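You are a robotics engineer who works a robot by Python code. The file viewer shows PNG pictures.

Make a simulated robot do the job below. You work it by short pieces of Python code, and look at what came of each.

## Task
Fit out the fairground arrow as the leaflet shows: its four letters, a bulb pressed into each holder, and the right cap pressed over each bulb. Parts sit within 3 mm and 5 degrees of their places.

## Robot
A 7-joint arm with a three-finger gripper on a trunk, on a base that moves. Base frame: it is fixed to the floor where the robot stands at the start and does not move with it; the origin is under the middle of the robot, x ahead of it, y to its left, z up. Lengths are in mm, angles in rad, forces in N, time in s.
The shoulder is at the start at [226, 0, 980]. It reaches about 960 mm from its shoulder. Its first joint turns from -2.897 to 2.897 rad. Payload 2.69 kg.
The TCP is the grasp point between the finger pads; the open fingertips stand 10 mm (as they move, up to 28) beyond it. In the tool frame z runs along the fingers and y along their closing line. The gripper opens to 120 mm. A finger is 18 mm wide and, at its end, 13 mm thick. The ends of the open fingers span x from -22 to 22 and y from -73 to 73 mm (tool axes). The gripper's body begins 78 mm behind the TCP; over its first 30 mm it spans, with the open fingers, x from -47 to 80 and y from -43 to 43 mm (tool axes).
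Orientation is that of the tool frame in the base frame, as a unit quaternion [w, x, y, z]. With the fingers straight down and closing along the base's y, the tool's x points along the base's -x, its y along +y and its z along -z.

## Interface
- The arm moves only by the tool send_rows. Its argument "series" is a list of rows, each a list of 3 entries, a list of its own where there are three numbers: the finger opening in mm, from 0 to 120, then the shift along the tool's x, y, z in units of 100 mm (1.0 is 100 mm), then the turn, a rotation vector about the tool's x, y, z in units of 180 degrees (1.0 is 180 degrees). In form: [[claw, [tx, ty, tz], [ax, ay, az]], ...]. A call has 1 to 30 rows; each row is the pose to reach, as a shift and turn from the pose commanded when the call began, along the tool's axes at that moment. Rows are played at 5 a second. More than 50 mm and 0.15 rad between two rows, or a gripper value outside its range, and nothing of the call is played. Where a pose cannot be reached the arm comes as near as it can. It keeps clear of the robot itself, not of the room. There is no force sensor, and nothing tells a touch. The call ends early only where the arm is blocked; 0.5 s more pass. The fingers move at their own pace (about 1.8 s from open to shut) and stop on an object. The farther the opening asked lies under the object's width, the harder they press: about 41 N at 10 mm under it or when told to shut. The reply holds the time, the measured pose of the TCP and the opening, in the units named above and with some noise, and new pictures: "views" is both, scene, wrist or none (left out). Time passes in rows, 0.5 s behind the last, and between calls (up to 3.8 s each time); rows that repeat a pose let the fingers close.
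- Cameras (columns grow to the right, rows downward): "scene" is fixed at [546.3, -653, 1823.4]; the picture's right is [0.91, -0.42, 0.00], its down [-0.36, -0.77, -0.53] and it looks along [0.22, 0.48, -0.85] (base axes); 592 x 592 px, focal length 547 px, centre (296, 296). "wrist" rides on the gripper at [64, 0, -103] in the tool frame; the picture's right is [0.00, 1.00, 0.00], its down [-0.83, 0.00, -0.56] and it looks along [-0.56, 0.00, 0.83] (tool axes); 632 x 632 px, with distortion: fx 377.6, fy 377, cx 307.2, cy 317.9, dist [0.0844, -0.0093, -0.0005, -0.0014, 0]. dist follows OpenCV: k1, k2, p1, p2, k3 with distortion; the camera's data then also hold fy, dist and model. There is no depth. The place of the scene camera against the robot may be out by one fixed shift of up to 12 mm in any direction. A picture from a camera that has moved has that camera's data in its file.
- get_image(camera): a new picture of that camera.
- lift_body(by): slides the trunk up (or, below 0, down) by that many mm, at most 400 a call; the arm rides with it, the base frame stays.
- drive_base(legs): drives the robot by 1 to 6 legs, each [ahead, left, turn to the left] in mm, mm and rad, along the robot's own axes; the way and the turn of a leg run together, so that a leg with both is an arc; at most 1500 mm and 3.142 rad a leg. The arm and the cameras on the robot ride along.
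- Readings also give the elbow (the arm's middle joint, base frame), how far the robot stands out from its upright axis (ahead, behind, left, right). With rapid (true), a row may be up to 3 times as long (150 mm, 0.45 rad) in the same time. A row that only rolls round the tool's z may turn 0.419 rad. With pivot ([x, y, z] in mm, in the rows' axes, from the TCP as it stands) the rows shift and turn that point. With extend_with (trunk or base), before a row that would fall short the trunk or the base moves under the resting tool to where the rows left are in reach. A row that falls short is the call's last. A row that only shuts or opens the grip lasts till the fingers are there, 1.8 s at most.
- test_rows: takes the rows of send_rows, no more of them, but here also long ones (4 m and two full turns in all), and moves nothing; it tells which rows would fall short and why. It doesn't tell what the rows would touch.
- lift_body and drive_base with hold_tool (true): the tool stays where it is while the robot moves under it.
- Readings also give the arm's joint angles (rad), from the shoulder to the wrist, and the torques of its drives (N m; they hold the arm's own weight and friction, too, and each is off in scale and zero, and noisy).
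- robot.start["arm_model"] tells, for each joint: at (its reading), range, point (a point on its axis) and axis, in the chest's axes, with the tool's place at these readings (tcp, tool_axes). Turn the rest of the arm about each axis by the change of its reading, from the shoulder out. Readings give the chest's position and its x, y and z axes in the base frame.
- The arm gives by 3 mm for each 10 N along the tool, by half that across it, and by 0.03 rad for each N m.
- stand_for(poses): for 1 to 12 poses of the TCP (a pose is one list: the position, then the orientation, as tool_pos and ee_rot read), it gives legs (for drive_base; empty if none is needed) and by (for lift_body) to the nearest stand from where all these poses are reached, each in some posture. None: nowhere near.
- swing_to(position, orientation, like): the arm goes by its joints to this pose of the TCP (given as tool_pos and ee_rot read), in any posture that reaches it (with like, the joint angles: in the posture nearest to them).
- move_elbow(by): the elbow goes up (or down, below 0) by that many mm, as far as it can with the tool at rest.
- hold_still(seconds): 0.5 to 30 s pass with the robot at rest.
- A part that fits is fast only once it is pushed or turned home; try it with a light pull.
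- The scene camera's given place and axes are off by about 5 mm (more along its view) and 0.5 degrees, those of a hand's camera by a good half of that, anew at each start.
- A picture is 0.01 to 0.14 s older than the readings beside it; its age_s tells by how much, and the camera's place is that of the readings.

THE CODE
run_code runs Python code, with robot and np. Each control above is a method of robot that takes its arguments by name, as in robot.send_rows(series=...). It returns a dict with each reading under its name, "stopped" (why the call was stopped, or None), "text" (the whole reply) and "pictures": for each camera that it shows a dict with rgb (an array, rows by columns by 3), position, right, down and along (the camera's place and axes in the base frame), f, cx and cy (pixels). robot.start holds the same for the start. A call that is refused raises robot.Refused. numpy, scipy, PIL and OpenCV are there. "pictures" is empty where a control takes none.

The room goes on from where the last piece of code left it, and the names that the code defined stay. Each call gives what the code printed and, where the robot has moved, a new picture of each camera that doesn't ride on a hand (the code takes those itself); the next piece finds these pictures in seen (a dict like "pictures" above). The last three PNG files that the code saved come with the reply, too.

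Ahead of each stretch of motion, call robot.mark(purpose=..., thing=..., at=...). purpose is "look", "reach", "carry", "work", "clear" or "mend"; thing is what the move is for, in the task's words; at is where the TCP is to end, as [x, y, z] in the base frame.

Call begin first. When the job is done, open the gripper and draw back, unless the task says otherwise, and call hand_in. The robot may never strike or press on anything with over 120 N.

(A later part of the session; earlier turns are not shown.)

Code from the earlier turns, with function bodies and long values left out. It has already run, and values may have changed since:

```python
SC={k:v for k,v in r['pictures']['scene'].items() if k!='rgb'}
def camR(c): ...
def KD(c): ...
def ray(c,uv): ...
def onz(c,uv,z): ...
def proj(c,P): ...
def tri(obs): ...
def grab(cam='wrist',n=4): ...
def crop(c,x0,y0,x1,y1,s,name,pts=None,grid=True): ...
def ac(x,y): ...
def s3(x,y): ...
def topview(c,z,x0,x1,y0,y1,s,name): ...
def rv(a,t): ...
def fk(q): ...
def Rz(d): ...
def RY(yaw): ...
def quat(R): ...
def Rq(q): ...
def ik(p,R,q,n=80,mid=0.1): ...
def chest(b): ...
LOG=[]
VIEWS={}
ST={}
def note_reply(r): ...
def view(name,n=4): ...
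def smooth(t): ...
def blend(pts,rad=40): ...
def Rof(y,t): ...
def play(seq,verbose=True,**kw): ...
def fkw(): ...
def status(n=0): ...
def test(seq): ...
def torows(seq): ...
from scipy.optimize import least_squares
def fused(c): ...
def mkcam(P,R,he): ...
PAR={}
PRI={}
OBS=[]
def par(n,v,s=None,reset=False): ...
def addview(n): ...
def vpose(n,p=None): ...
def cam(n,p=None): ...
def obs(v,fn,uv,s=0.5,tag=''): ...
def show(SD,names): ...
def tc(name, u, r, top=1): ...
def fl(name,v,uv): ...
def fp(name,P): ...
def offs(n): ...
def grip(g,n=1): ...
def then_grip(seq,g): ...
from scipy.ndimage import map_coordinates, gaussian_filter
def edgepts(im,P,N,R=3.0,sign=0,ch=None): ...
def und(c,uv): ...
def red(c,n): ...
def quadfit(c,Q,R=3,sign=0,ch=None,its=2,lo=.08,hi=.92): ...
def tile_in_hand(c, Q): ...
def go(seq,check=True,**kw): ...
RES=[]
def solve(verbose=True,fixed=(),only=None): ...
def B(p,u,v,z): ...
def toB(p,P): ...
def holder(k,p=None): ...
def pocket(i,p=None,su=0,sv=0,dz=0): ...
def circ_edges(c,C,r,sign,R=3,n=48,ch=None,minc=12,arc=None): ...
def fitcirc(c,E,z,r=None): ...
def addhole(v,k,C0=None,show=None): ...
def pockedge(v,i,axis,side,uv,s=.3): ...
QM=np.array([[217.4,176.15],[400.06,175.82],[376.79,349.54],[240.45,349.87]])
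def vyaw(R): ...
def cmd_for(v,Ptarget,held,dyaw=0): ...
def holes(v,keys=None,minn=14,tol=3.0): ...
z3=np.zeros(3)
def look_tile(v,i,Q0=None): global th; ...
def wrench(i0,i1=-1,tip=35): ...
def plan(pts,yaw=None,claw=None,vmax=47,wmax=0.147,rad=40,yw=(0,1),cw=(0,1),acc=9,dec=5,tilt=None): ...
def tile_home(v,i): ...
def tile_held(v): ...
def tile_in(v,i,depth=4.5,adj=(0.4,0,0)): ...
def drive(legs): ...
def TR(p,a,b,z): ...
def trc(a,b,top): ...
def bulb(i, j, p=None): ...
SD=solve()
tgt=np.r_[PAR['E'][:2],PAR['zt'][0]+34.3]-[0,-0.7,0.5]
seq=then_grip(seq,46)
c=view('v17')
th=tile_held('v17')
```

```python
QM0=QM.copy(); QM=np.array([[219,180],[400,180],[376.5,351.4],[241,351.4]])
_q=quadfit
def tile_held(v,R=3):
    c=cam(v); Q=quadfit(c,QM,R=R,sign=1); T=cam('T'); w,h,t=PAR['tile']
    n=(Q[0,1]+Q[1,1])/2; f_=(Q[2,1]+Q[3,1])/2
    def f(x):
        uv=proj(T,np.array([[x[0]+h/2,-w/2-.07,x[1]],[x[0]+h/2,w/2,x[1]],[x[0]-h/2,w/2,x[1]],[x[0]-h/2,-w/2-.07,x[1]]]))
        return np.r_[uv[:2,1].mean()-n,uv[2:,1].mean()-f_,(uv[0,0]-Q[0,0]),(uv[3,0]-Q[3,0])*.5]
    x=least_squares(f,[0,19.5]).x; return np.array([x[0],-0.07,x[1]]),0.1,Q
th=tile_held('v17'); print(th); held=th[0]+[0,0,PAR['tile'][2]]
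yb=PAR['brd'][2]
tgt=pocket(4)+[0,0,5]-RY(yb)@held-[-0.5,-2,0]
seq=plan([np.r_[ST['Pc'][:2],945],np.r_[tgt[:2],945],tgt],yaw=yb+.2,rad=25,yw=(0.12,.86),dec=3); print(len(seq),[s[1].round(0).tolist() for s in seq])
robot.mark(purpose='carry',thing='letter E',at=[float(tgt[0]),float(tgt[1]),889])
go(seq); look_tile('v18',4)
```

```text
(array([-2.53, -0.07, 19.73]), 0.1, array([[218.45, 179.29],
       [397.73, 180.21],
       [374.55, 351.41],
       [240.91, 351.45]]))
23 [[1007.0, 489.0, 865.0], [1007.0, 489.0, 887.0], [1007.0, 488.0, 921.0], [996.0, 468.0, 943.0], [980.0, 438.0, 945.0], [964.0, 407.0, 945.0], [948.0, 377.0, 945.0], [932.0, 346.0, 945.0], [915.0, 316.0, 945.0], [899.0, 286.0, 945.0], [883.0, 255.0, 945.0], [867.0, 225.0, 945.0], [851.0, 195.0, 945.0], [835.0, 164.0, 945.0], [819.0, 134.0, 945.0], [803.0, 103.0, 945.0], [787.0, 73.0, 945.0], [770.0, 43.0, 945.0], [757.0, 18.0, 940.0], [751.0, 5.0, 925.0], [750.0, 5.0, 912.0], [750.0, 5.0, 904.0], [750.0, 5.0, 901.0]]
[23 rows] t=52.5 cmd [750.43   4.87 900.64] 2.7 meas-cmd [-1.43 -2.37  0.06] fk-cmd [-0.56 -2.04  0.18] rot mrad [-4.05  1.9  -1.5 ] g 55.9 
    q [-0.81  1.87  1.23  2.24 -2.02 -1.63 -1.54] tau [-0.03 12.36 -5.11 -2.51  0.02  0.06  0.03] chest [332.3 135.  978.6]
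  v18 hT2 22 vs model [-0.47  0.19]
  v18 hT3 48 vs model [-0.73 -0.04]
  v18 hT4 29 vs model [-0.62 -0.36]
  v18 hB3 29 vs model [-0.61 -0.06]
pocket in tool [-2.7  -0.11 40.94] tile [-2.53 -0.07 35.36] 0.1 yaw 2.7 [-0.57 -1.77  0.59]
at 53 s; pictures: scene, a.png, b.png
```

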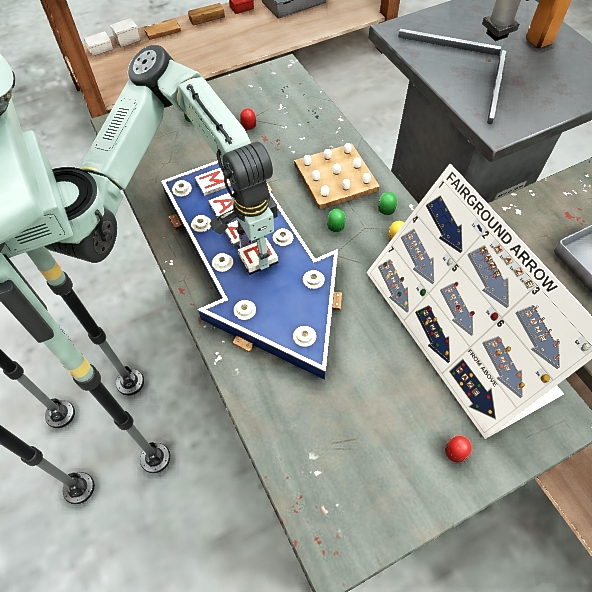

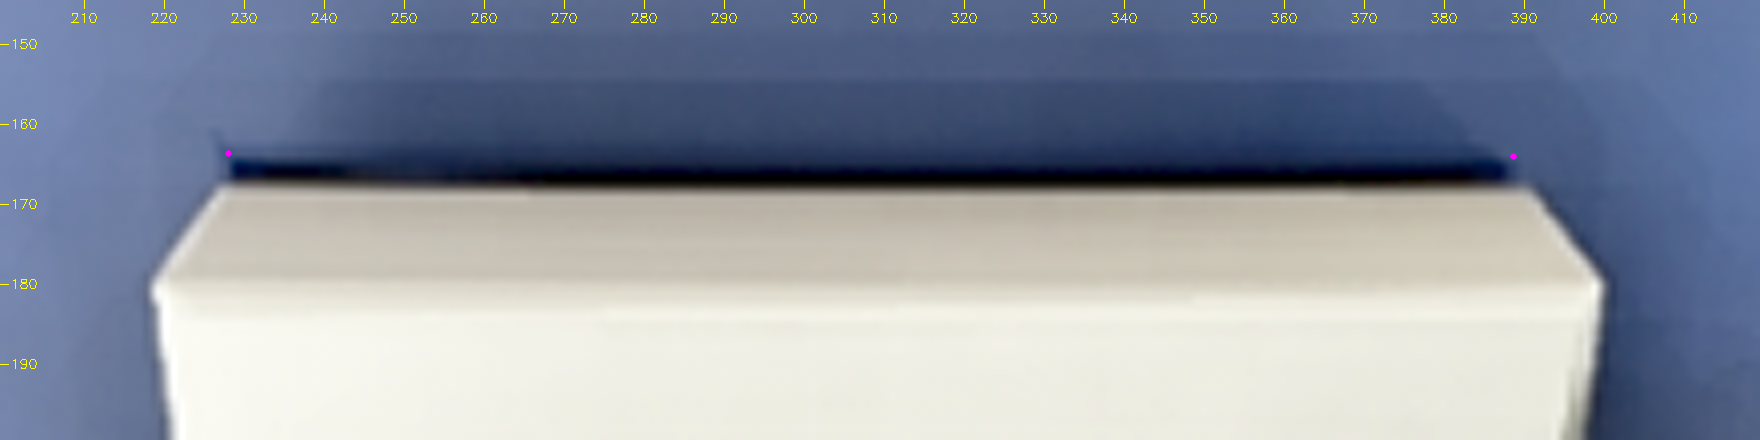

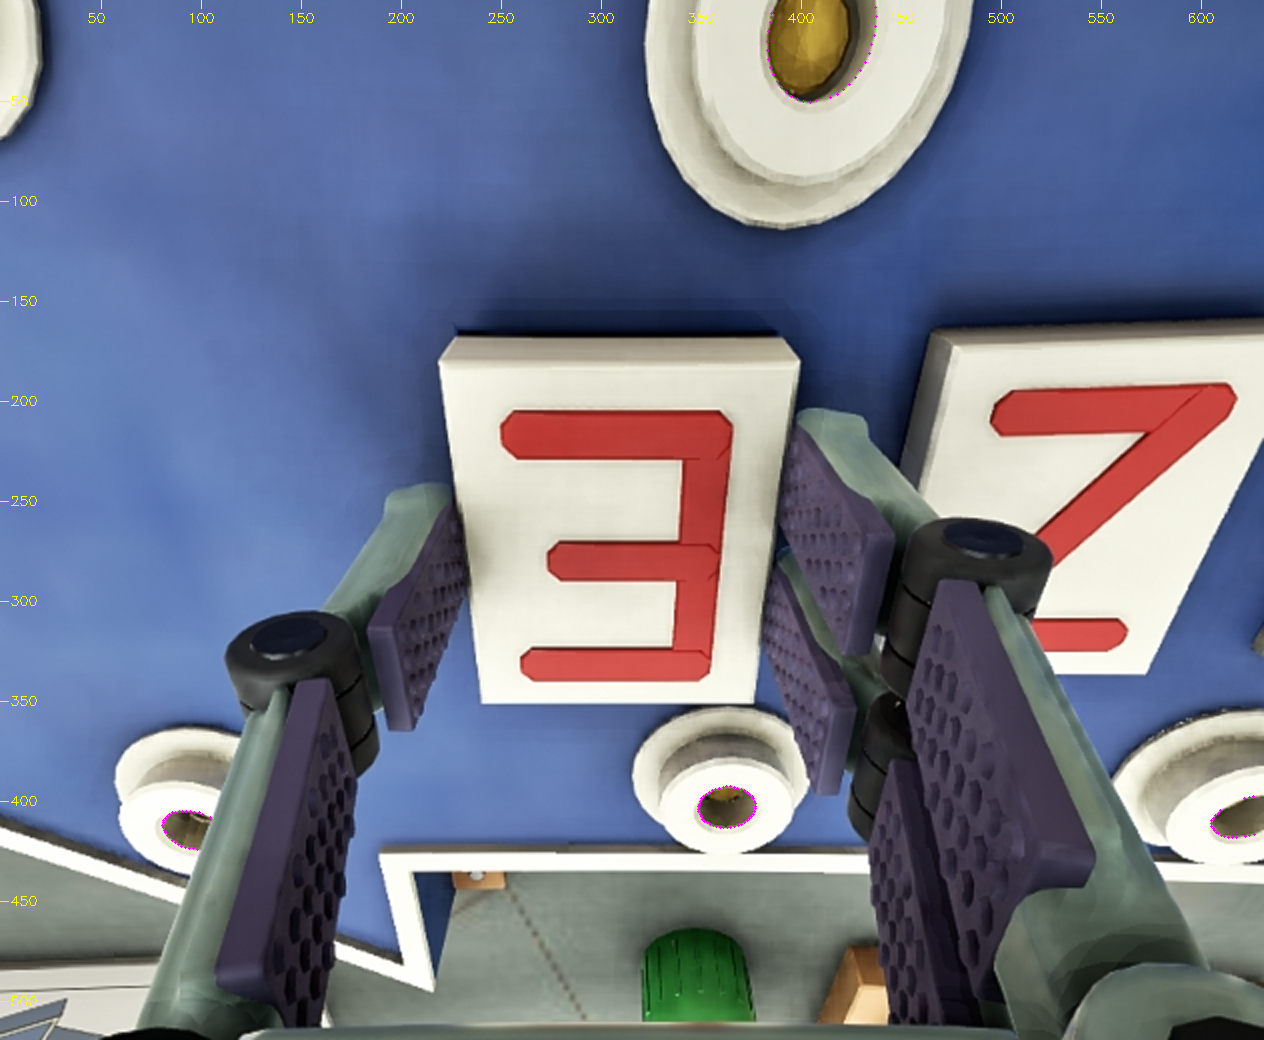

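```python
i0=len(LOG)-1
tile_in('v18',4,adj=(0.3,-0.05,0)); print(wrench(i0)); look_tile('v19',4)
```

```text
corr [ 0.46 -0.1  -5.58] -0.1059727254171283
[4 rows] t=53.7 cmd [750.89   4.76 890.56] 2.6 meas-cmd [-0.29 -2.26  0.04] fk-cmd [-0.97 -2.04  0.35] rot mrad [-6.04  1.86 -3.65] g 55.9 
    q [-0.81  1.86  1.25  2.25 -2.   -1.62 -1.54] tau [ 0.09 13.11 -5.09 -1.69 -0.46 -0.38  0.06] chest [332.5 134.9 978.5]
(array([ 2.51, -0.75, -1.02, -0.21,  0.17,  0.03]), array([-0.01,  0.5 ,  0.08,  0.02, -0.  ,  0.01,  0.  ]))
 skip hT2 10 [-1.13 -0.69]
  v19 hT3 48 vs model [-1.16 -0.22]
  v19 hT4 27 vs model [-1.08  0.22]
  v19 hB3 27 vs model [-0.26 -0.37]
pocket in tool [-2.24  0.07 31.47] tile [-2.53 -0.07 35.36] 0.1 yaw 2.34 [-0.59 -1.84  1.2 ]
at 54 s; pictures: scene, a.png, b.png
```

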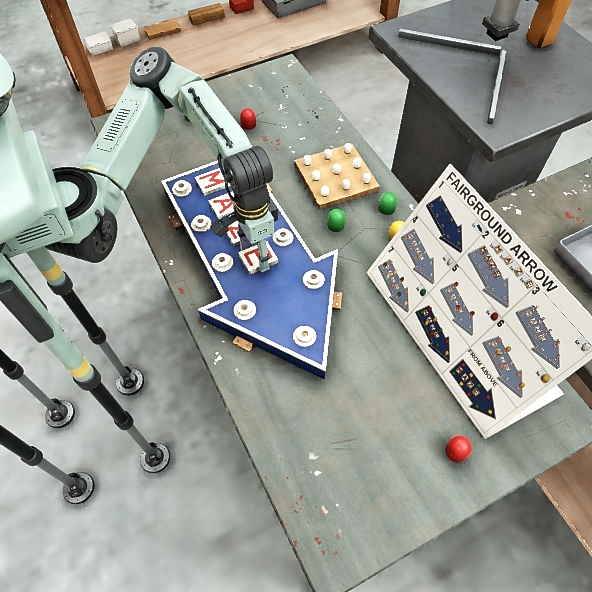

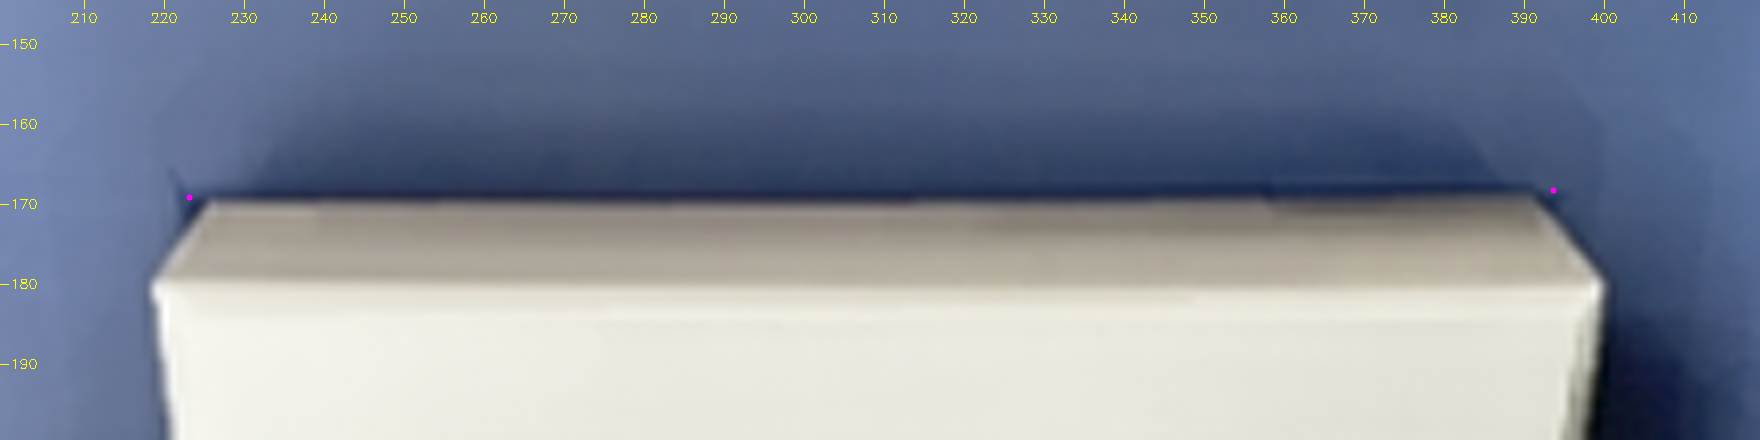

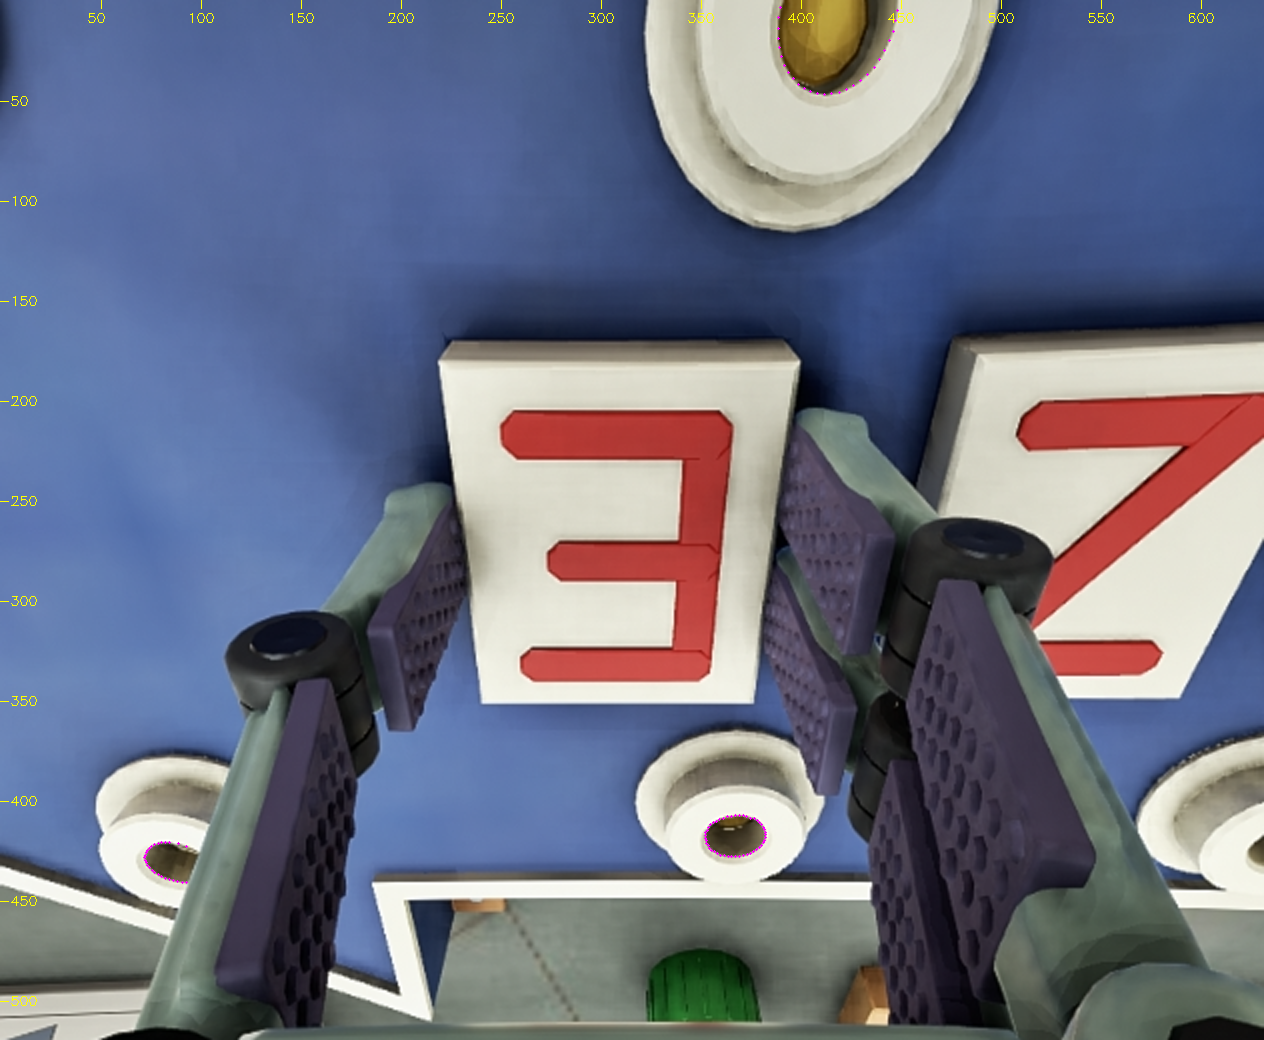

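```python
t,y=tile_home('v19',4); t=t+[0.2,0,0]
robot.mark(purpose='work',thing='letter E',at=list(map(float,t)))
play([(46,t+[0,0,-1],y,z3),(46,t+[0,0,-6.5],y,z3),(46,t+[0,0,-6.5],y,z3),(46,t+[0,0,-1],y,z3),(70,t+[0,0,-1],y,z3)])
ST['Pc']=ST['Pc']+[-0.6,-1.9,0.5]
b=bulb(0,2); print(b)
tgt=np.r_[b[:2],b[2]+28+6]
robot.mark(purpose='reach',thing='bulb',at=[float(b[0]),float(b[1]),870])
seq=plan([np.r_[ST['Pc'][:2],935],np.r_[tgt[:2],930],tgt],yaw=0,claw=34,rad=25,cw=(0.25,1),dec=4); print(len(seq),[s[1].round(0).tolist()+[s[0]] for s in seq])
go(seq)
c=view('v20'); addview('v20'); crop(c,0,0,632,520,2,'a.png'); crop(c,230,170,400,340,8,'b.png',[proj(cam('v20'),b)]);
```

```text
depth now 3.8890038066676667
[5 rows] t=55.1 cmd [751.09   4.76 886.95] 2.6 meas-cmd [-1.09 -0.56  1.45] fk-cmd [-1.82 -1.4   0.23] rot mrad [ 0.    0.   -3.65] g 70.0 
    q [-0.8   1.86  1.26  2.26 -1.99 -1.62 -1.55] tau [ 0.   12.08 -5.07 -2.2   0.04  0.01  0.02] chest [332.2 135.  978.4]
[981.55 235.35 861.77]
13 [[750.0, 3.0, 896.0, 70.0], [752.0, 4.0, 918.0, 70.0], [775.0, 27.0, 934.0, 70.0], [805.0, 58.0, 934.0, 34.0], [836.0, 88.0, 933.0, 34.0], [866.0, 119.0, 933.0, 34.0], [896.0, 150.0, 932.0, 34.0], [927.0, 180.0, 931.0, 34.0], [954.0, 207.0, 930.0, 34.0], [973.0, 227.0, 924.0, 34.0], [981.0, 235.0, 910.0, 34.0], [982.0, 235.0, 900.0, 34.0], [982.0, 235.0, 896.0, 34.0]]
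[13 rows] t=57.9 cmd [981.55 235.35 895.77] 0.0 meas-cmd [ 0.75 -1.35 -0.37] fk-cmd [-0.42 -0.89  0.63] rot mrad [ 2.  0. -4.] g 34.0 
    q [-0.93  1.77  1.39  1.48 -1.75 -1.77 -0.58] tau [ 0.08 20.45 -6.   -0.54  0.07  0.04 -0.04] chest [331.2 134.5 978.2]
at 58 s; pictures: scene, a.png, b.png
```

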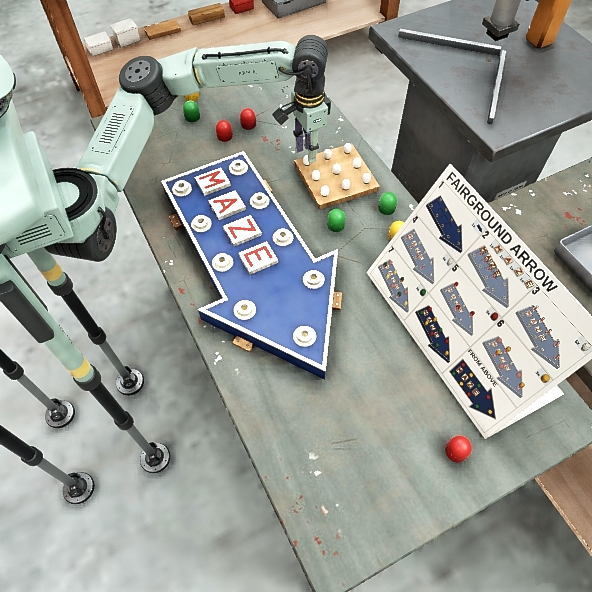

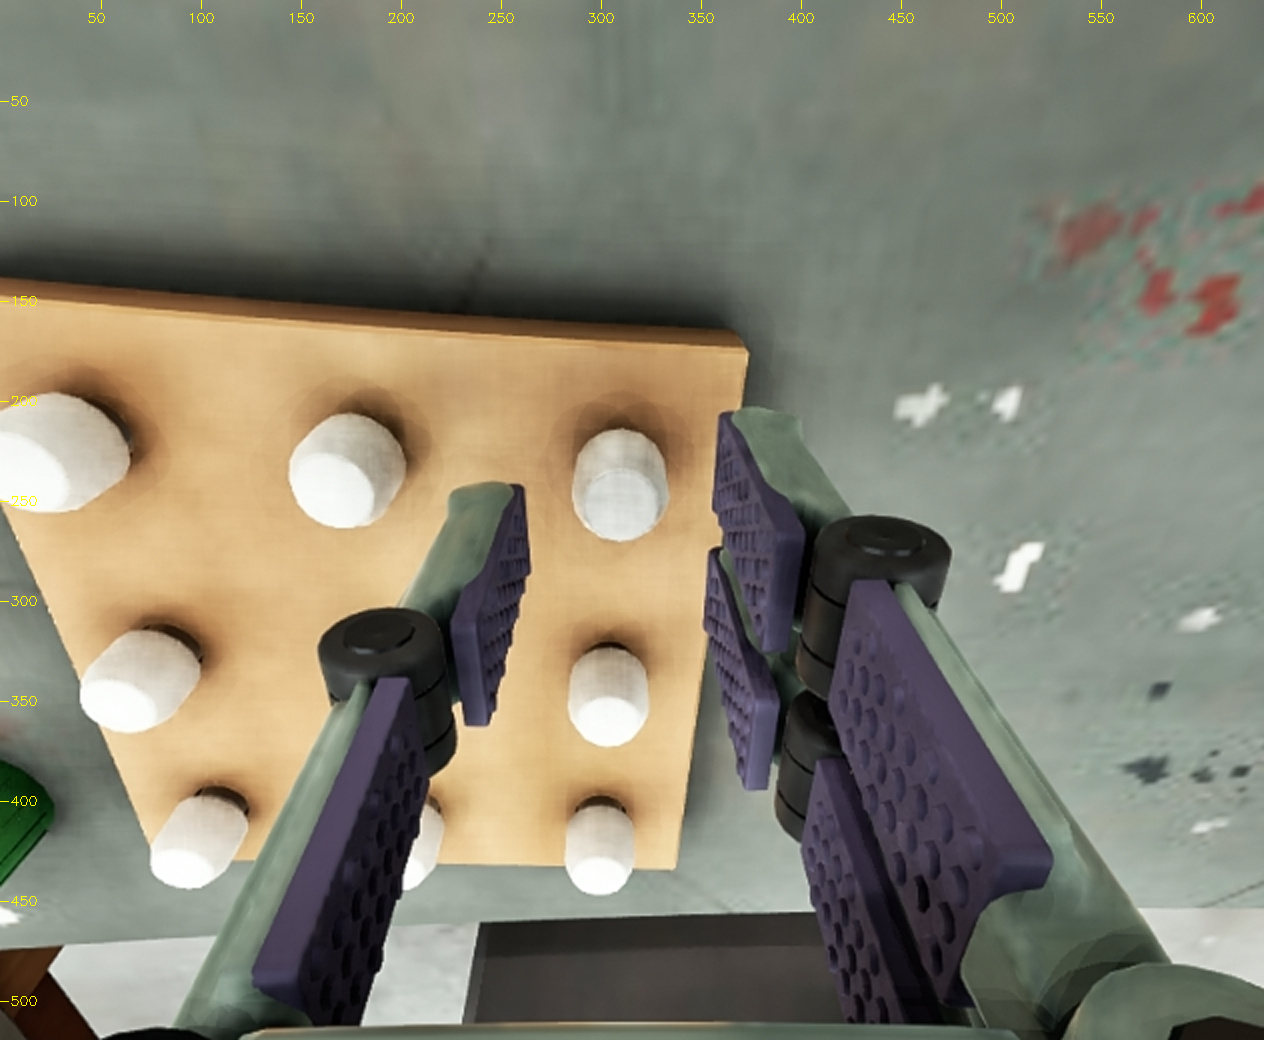

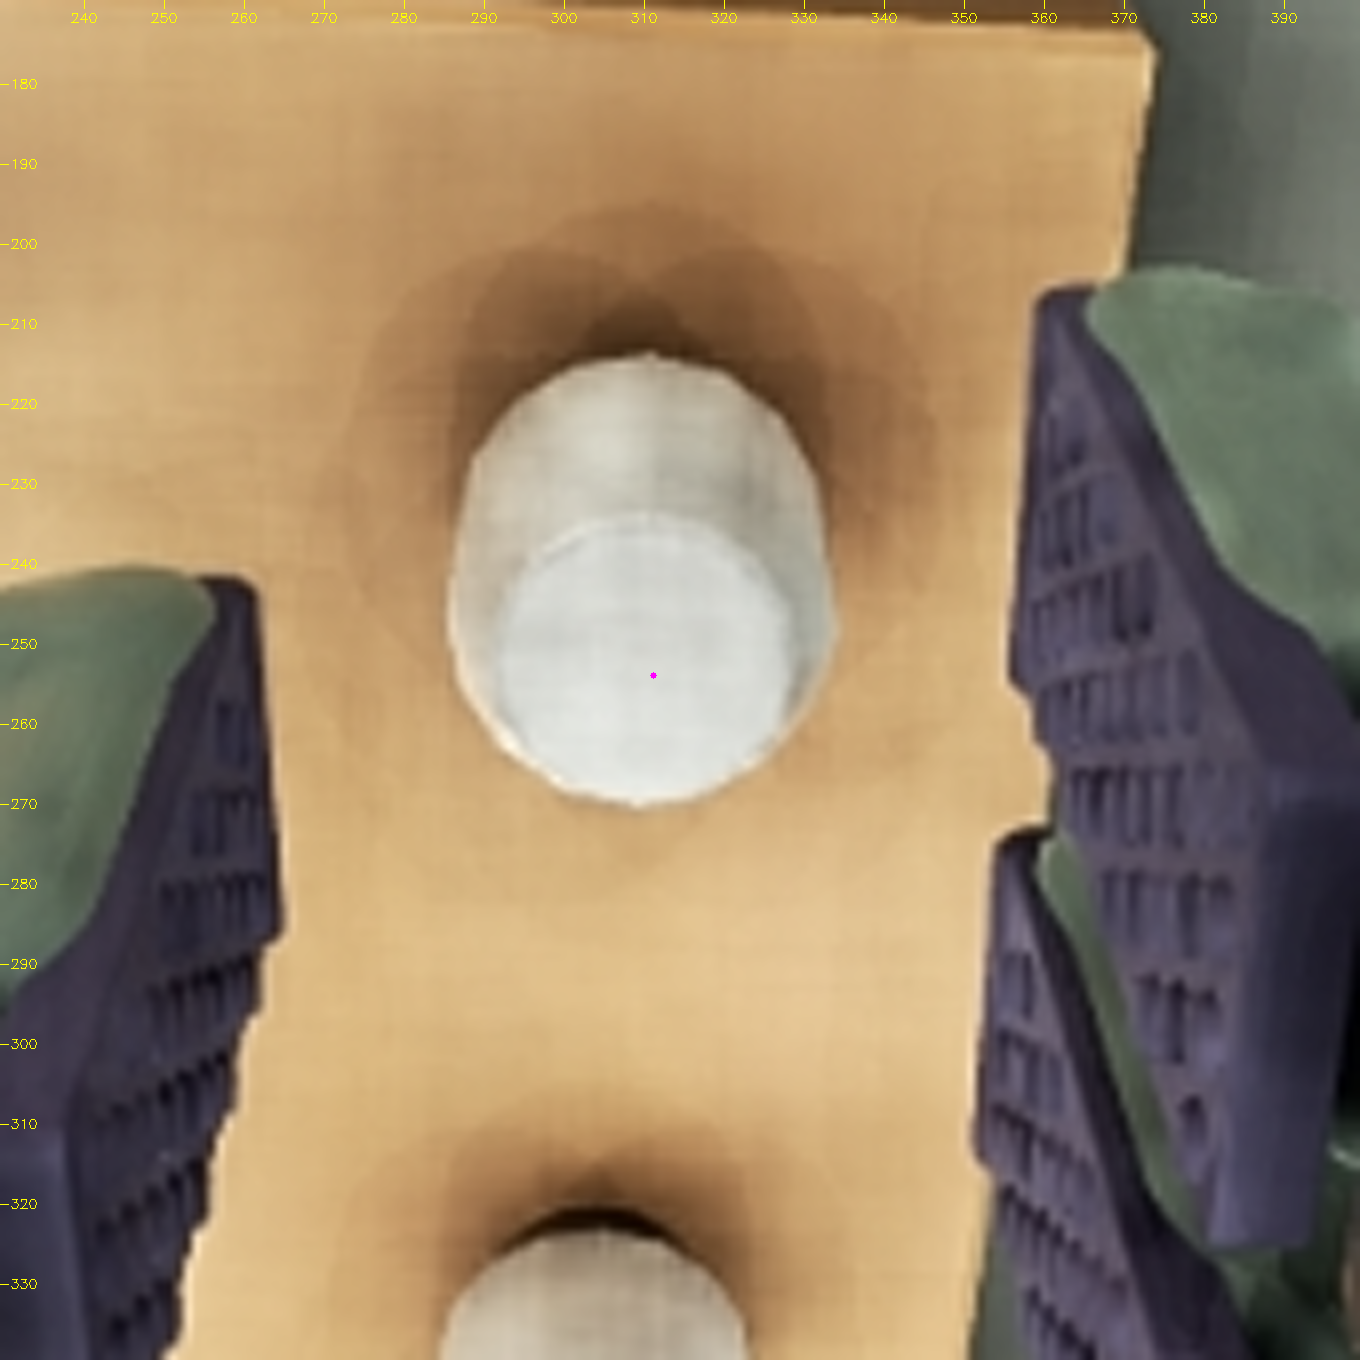

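```python
from scipy.spatial import ConvexHull
def sil(c,C,prof,n=70,axis=None):
    a=np.linspace(0,2*np.pi,72,endpoint=False); U=np.c_[np.cos(a),np.sin(a),0*a]
    P=np.concatenate([U*r+[0,0,z] for z,r in prof])
    if axis is not None: P=P@axis.T
    uv=proj(c,P+C); H=uv[ConvexHull(uv).vertices]; H=np.r_[H,H[:1]]
    s=np.r_[0,np.cumsum(np.linalg.norm(np.diff(H,axis=0),axis=1))]; t=np.linspace(0,s[-1],n,endpoint=False)
    f=lambda t:np.c_[np.interp(t%s[-1],s,H[:,0]),np.interp(t%s[-1],s,H[:,1])]
    p=f(t); T=f(t+1)-f(t-1); N=np.c_[T[:,1],-T[:,0]]; N/=np.linalg.norm(N,axis=1)[:,None]; N*=np.sign(((p-p.mean(0))*N).sum(1))[:,None]
    return p,N
def silres(c,E,C,prof,axis=None,d=None):
    d=ray(c,E) if d is None else d; o=c['position']-C
    if axis is not None: d=d@axis; o=o@axis
    pr=np.array(prof); zs=np.concatenate([np.linspace(pr[i,0],pr[i+1,0],9) for i in range(len(pr)-1)]); rs=np.concatenate([np.linspace(pr[i,1],pr[i+1,1],9) for i in range(len(pr)-1)])
    t=(zs[None,:]-o[2])/d[:,2:3]; X=o[0]+t*d[:,0:1]; Y=o[1]+t*d[:,1:2]
    return (np.hypot(X,Y)-rs).min(1)
def sil_edges(c,C,prof,ch,sign,R=3,minc=10,n=70,mask=None,axis=None):
    p,N=sil(c,C,prof,n,axis); H,W=c['rgb'].shape[:2]; ok=(p>4).all(1)&(p[:,0]<W-5)&(p[:,1]<(505 if H>600 else H-5))
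    if ok.sum()==0: return np.zeros((0,2))
    E,s=edgepts(c['rgb'],p[ok],N[ok],R,sign,ch); k=s>minc
    if mask is not None: k&=mask(c,E,N[ok])
    return E[k]
def pix(c,uv):
    return np.stack([map_coordinates(c['rgb'][...,k].astype(float),[uv[:,1],uv[:,0]],order=1,mode='nearest') for k in range(3)],1)
def m_bulb(c,E,N):
    i=pix(c,E-2.5*N); o=pix(c,E+2.5*N)
    return (i.min(1)>120)&(i[:,0]-i[:,2]<45)&(o[:,0]>o[:,2]+12)
par('bp',[7.3,4,9.4,17,7,22],[2,3,2,4,1,2]); par('bz',861.5)
def bprof(p=None):
    r0,d1,r1,d2,r2,d3=(p or PAR)['bp']; return [(0,r0),(-d1,r1),(-d2,r1),(-d3,r2)]
for i in range(3):
    for j in range(3): par(f'b{i}{j}',bulb(i,j)[:2])
def bpos(k,p=None): p=p or PAR; return np.r_[p[k],p['bz'][0]]
def bulbs(v,keys=None,minn=22,R=4,add=True):
    c=cam(v); out=[]
    RES[:]=[r for r in RES if not(r[0]==v and r[2].startswith('bulb'))]
    for k in keys or BK:
        C=bpos(k); uv=proj(c,C)
        if not(5<uv[0]<627 and 5<uv[1]<505): continue
        ok=True
        for Rr in (R,2):
            E=sil_edges(c,C,bprof(),[0,0,1],-1,Rr,mask=m_bulb)
            if len(E)<minn: ok=False;break
            d=ray(c,E); s=least_squares(lambda x:silres(c,E,np.r_[x,C[2]],bprof(),d=d),C[:2],loss='cauchy',f_scale=.3); C=np.r_[s.x,C[2]]
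        if not ok: continue
        E=E[np.abs(s.fun)<1.0]; dist=np.linalg.norm(C-c['position']); sg=0.12*np.sqrt(len(E)/5)*max(1,dist/150)
        print(' ',v,k,len(E),'vs model',(C-bpos(k))[:2],round(np.std(s.fun),2)); out.append(E)
        if add: RES.append((v,(lambda E,k,sg:lambda p,c:silres(c,E,bpos(k,p),bprof(p))/sg)(E,k,sg),'bulb '+k))
    return np.concatenate(out) if out else np.zeros((0,2))
BK=[f'b{i}{j}' for i in range(3) for j in range(3)]
OBS[:]=[o for o in OBS if o[4]!='bulbtop']
for v,a,b_,t,uv in [('v20',-1,1,1,(374,174.5)),('v20',-1,1,0,(367.5,165)),('v20',1,1,1,(338,434.5))]: obs(v,trc(a,b_,t),uv,.7,'tray')
for n,uv in {'g1':(460.5,202.5),'g2':(503.5,201.5),'g3':(510,283)}.items(): obs('v20',fl(n,'v20',uv),uv,1,n)
for k in BK: RES.append((None,(lambda k:lambda p,c:(p[k]-bulb(int(k[1]),int(k[2]),p)[:2])/0.5)(k),'grid'+k))
PRI['bl']=(np.array([55,861.]),np.array([1,1.]))
for it in range(2):
    E20=bulbs('v20'); E15=bulbs('v15'); SD=solve()
show(SD,['he','zt','bp','bz','trs','tray','Vv20']+BK)
crop(cam('v20'),0,180,400,460,4,'a.png',np.concatenate([sil(cam('v20'),bpos(k),bprof())[0] for k in BK]));
```

```text
v20 b00 49 vs model [-0.28 -0.98] 0.41
  v20 b01 59 vs model [-0.5  -0.85] 0.16
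  v20 b02 69 vs model [-0.51 -0.56] 0.19
  v20 b10 46 vs model [ 0.06 -1.52] 0.66
  v20 b12 58 vs model [ 0.3  -0.63] 0.2
  v20 b20 26 vs model [ 2.59 -3.59] 0.72
  v20 b22 33 vs model [ 2.72 -1.2 ] 0.6
  v15 b00 59 vs model [0.88 0.14] 0.72
  v15 b01 58 vs model [1.   0.38] 0.8
  v15 b02 45 vs model [1.35 1.13] 0.89
  v15 b10 57 vs model [1.25 0.06] 0.93
  v15 b11 58 vs model [1.31 0.34] 0.85
  v15 b12 28 vs model [3.47 2.48] 1.12
  v15 b20 24 vs model [4.44 0.72] 0.98
cost 107.4 2326
  v20 b00 48 vs model [0.   0.01] 0.07
  v20 b01 59 vs model [-0.03  0.05] 0.07
  v20 b02 70 vs model [-0.   -0.02] 0.09
  v20 b10 54 vs model [-0.03  0.02] 0.11
  v20 b12 59 vs model [ 0.06 -0.02] 0.08
  v20 b20 40 vs model [-0.04  0.1 ] 0.18
  v20 b22 45 vs model [0.02 0.03] 0.19
  v15 b00 70 vs model [-0.04 -0.03] 0.16
  v15 b01 70 vs model [-0.02 -0.1 ] 0.18
  v15 b02 54 vs model [ 0.04 -0.01] 0.46
  v15 b10 69 vs model [ 0.07 -0.  ] 0.23
  v15 b11 67 vs model [-0.11 -0.03] 0.31
  v15 b12 41 vs model [ 0.18 -0.1 ] 0.7
  v15 b20 39 vs model [0.49 0.05] 0.38
cost 104.4 2442
he [-1.8  -0.44 -0.24 -1.05 -1.61  3.78] +- [0.41 0.18 2.45 0.57 0.95 0.79]
zt [821.82] +- [2.49]
bp [ 7.35  5.2   9.72 17.06  6.62 19.05] +- [0.17 0.31 0.04 0.22 1.   0.78]
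bz [862.67] +- [2.49]
trs [159.03 159.33  17.05] +- [0.55 0.43 0.5 ]
tray [1032.97  177.08   -3.06] +- [0.57 0.33 0.11]
Vv20 [ 0.07  0.01 -0.1  -0.17  0.67  0.34] +- [0.32 0.29 0.31 1.03 1.14 0.97]
b00 [975.07 125.24] +- [0.49 0.28]
b01 [978.04 180.02] +- [0.5  0.29]
b02 [981.04 234.86] +- [0.52 0.32]
b10 [1029.91  122.23] +- [0.55 0.31]
b11 [1032.77  177.05] +- [0.6  0.35]
b12 [1035.95  231.86] +- [0.58 0.34]
b20 [1084.83  119.23] +- [0.64 0.35]
b21 [1087.84  174.14] +- [0.82 0.63]
b22 [1090.91  228.91] +- [0.66 0.38]
at 58 s; pictures: a.png
```

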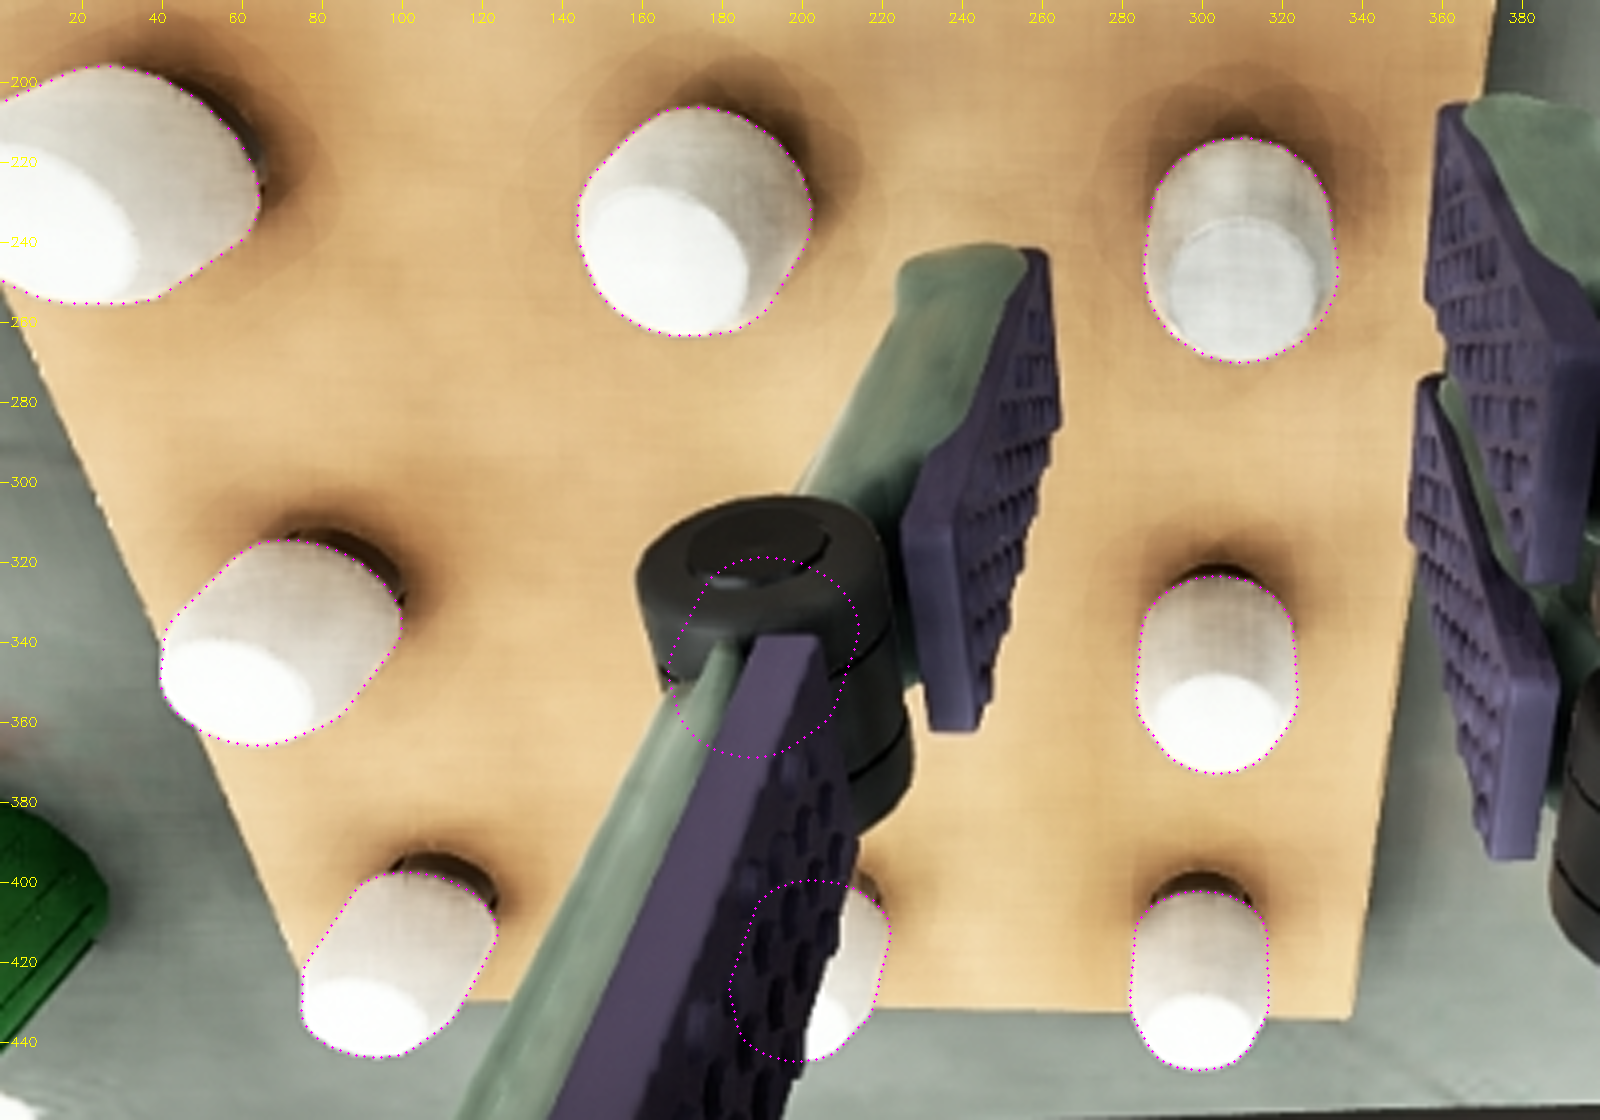

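```python
par('e34',27.5)
for sx,k,sy,uv in [(1,0,-1,(261.7,242)),(-1,0,-1,(265,287)),(1,1,1,(359,206)),(-1,1,1,(355.5,255.5)),(1,-1,1,(354,274.5)),(-1,-1,1,(351,315))]:
    obs('T',(lambda sx,k,sy: lambda p: np.array([k*p['pad'][1]+sx*p['pad'][0],sy*(34/2+p['pad'][2]),p['e34'][0]]))(sx,k,sy),uv,1.0,'tip')
SD=solve(); show(SD,['he','e76','e34','pad'])
P,R=vpose('v20'); print(R.T@(bpos('b02')-P),offs('v20')[0],offs('v20')[1]*1000)
HB=np.array([0,0,28-16.5])
tgt=cmd_for('v20',bpos('b02'),HB); print(tgt)
seq=then_grip(plan([tgt],dec=5,acc=8),9)
robot.mark(purpose='reach',thing='bulb',at=list(map(float,tgt)))
go(seq)
c=view('v21'); addview('v21'); crop(c,0,0,632,520,2,'a.png'); crop(c,230,190,400,360,8,'b.png');
```

```text
cost 105.7 2454
he [-1.61 -0.52 -0.25 -1.04 -1.67  3.58] +- [0.37 0.15 2.45 0.57 0.95 0.77]
e76 [21.64] +- [2.55]
e34 [24.88] +- [2.58]
pad [ 9.05 12.99 -0.08] +- [0.12 0.14 0.18]
[ 1.1   0.46 33.48] [ 0.49 -1.05  0.39] [ 1.33  2.16 -1.37]
[980.4  235.84 873.79]
[4 rows] t=59.8 cmd [980.4  235.84 873.79] 0.0 meas-cmd [-1.3  -0.94  0.51] fk-cmd [-0.52 -0.09  1.01] rot mrad [ 2.  0. -4.] g 18.8 
    q [-0.95  1.74  1.42  1.52 -1.73 -1.74 -0.59] tau [ 0.43 20.23 -6.06 -0.62  0.01 -0.06 -0.03] chest [332.7 135.9 981.5]
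at 60 s; pictures: scene, a.png, b.png
```

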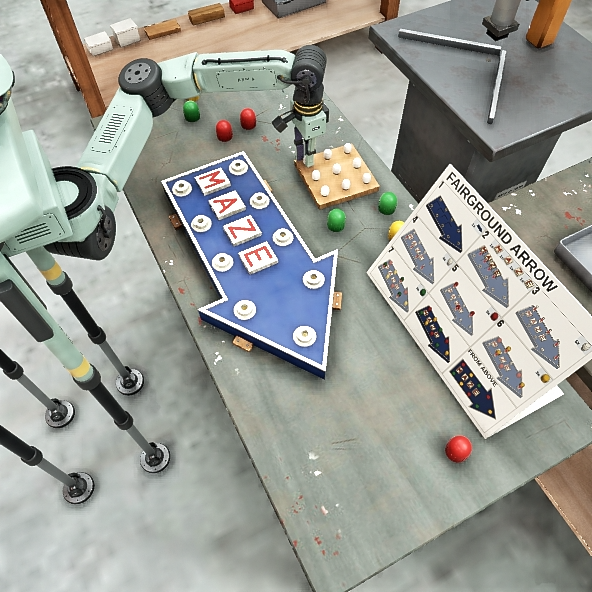

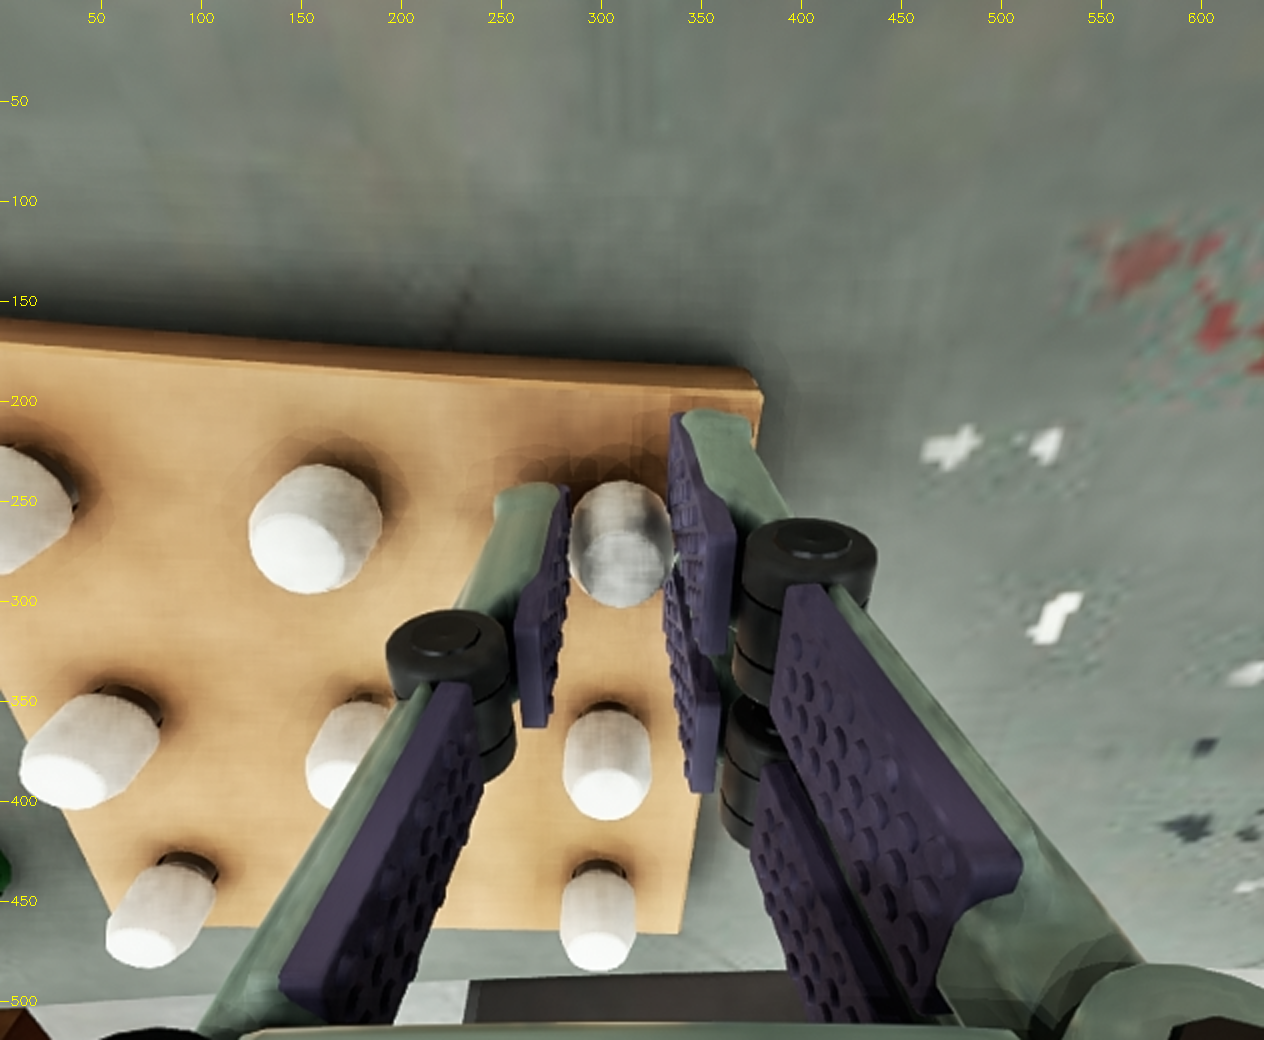

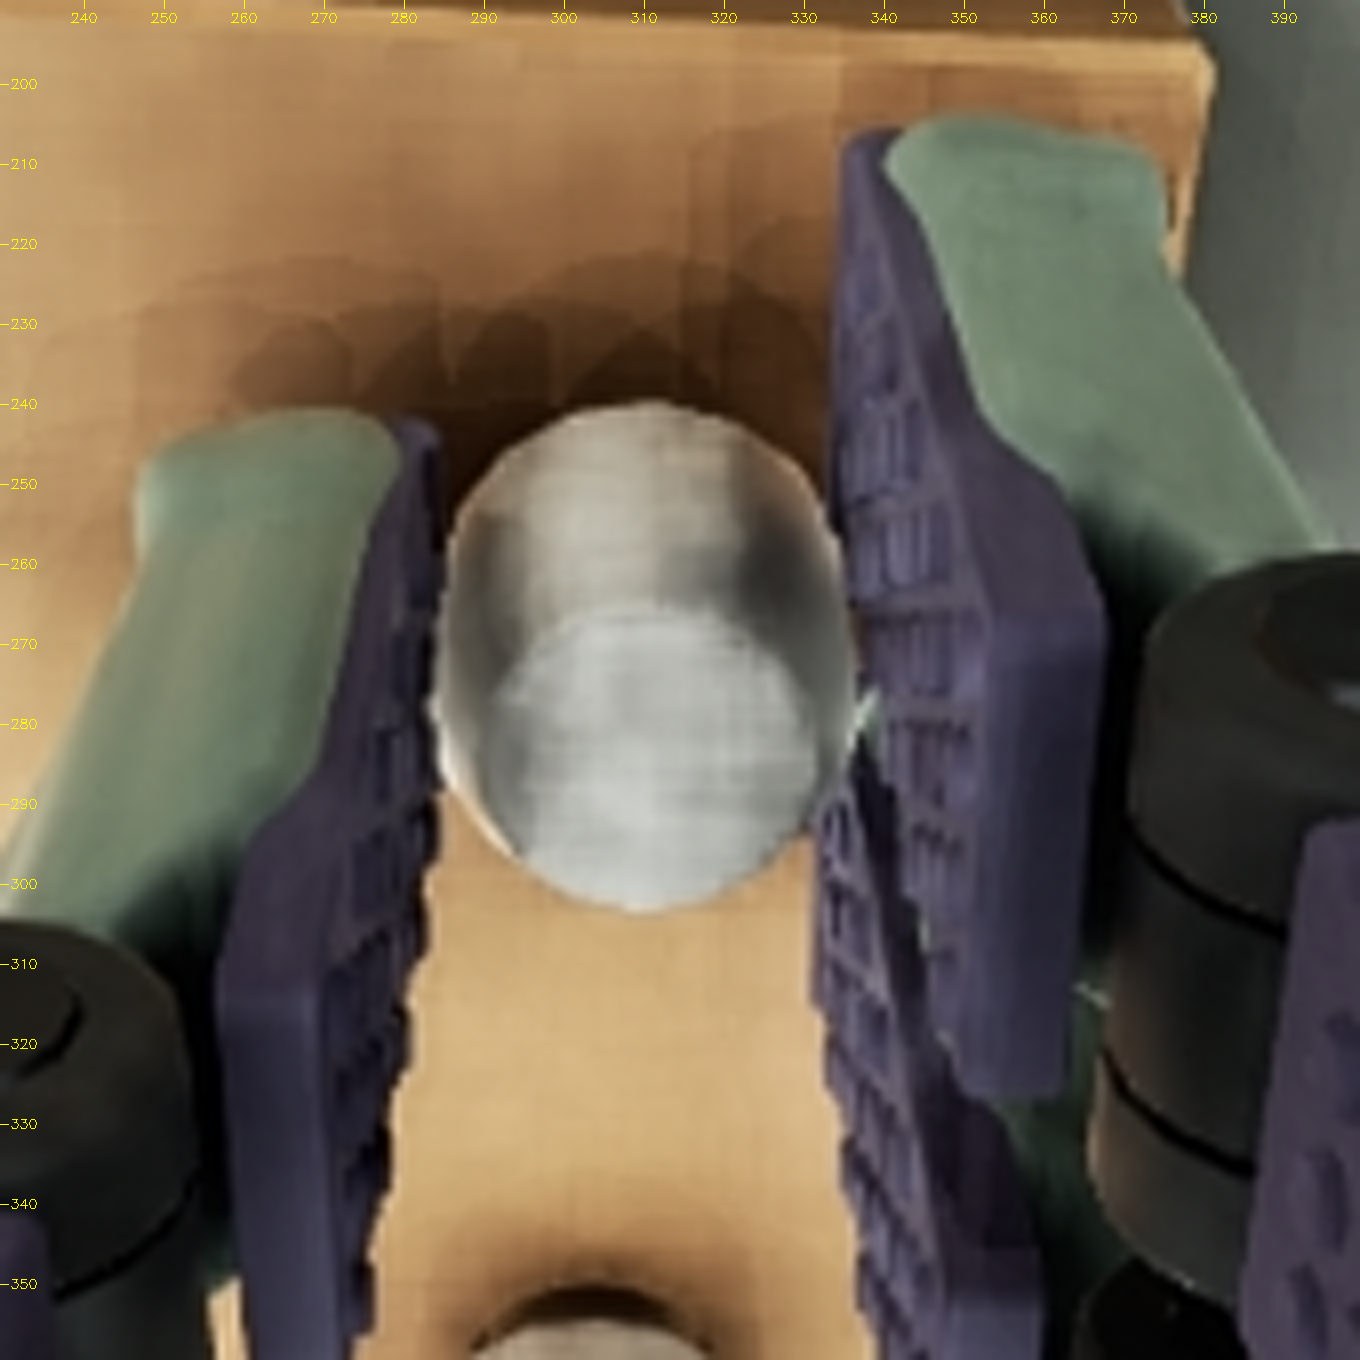

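```python
BK.remove('b02'); bulbs('v21'); solve(only=['Vv21'],verbose=False)
def bulb_held(v,z,x0=(0,0.4),R=4):
    T=cam('T'); T['rgb']=VIEWS[v]['rgb']; C=np.r_[x0,z]; F=np.diag([1,-1,-1.])
    for Rr in (R,2):
        p,N=sil(T,C,bprof(),80,F); k=np.abs(N[:,1])>0.35
        E,s=edgepts(T['rgb'],p[k],N[k],Rr,0,[0,0,1]); E=E[s>8]
        r=least_squares(lambda x:silres(T,E,np.r_[x,z],bprof(),F),C[:2],loss='cauchy',f_scale=.2); C=np.r_[r.x,z]
    return C,E,np.median(np.abs(r.fun))
P,R=vpose('v21'); hb=R.T@(bpos('b02')-P); print('from tray',hb); hb,E,e=bulb_held('v21',hb[2]); print(hb,e)
h=holder('hT1'); tgt=np.r_[h[:2],933]
robot.mark(purpose='carry',thing='bulb',at=[float(h[0]),float(h[1]),910])
seq=plan([np.r_[ST['Pc'][:2],958],np.r_[tgt[:2],958],tgt],rad=25,acc=6,dec=3); print(len(seq),[s[1].round(0).tolist() for s in seq])
go(seq)
c=view('v22'); addview('v22'); E=holes('v22'); crop(c,0,0,632,520,2,'a.png',E); crop(c,230,150,400,320,8,'b.png');
```

```text
v21 b01 55 vs model [-0.15  1.11] 0.08
  v21 b10 53 vs model [-0.2   1.01] 0.12
  v21 b11 30 vs model [-0.05  0.96] 0.28
  v21 b12 59 vs model [-0.24  0.96] 0.08
  v21 b20 37 vs model [0.08 0.78] 0.14
  v21 b22 41 vs model [-0.22  0.84] 0.25
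from tray [-1.47  0.33 12.53]
[-1.59  0.41 12.53] 0.07751770161998728
12 [[980.0, 236.0, 880.0], [980.0, 236.0, 895.0], [980.0, 236.0, 920.0], [971.0, 238.0, 950.0], [939.0, 245.0, 958.0], [906.0, 252.0, 958.0], [873.0, 259.0, 958.0], [845.0, 265.0, 957.0], [826.0, 270.0, 952.0], [815.0, 272.0, 944.0], [813.0, 272.0, 936.0], [813.0, 272.0, 933.0]]
[12 rows] t=62.7 cmd [813.45 272.47 933.  ] 0.0 meas-cmd [-0.25  0.13  1.  ] fk-cmd [ 0.02 -1.32  1.01] rot mrad [ 2.  0. -2.] g 18.8 
    q [-1.4   1.83  1.21  2.   -1.97 -1.77 -0.69] tau [ 0.22 14.68 -5.44 -2.1   0.   -0.08  0.03] chest [332.1 134.9 979.5]
  v22 hT1 17 vs model [-1.4   0.19]
  v22 hT2 48 vs model [-0.51  0.19]
at 63 s; pictures: scene, a.png, b.png
```

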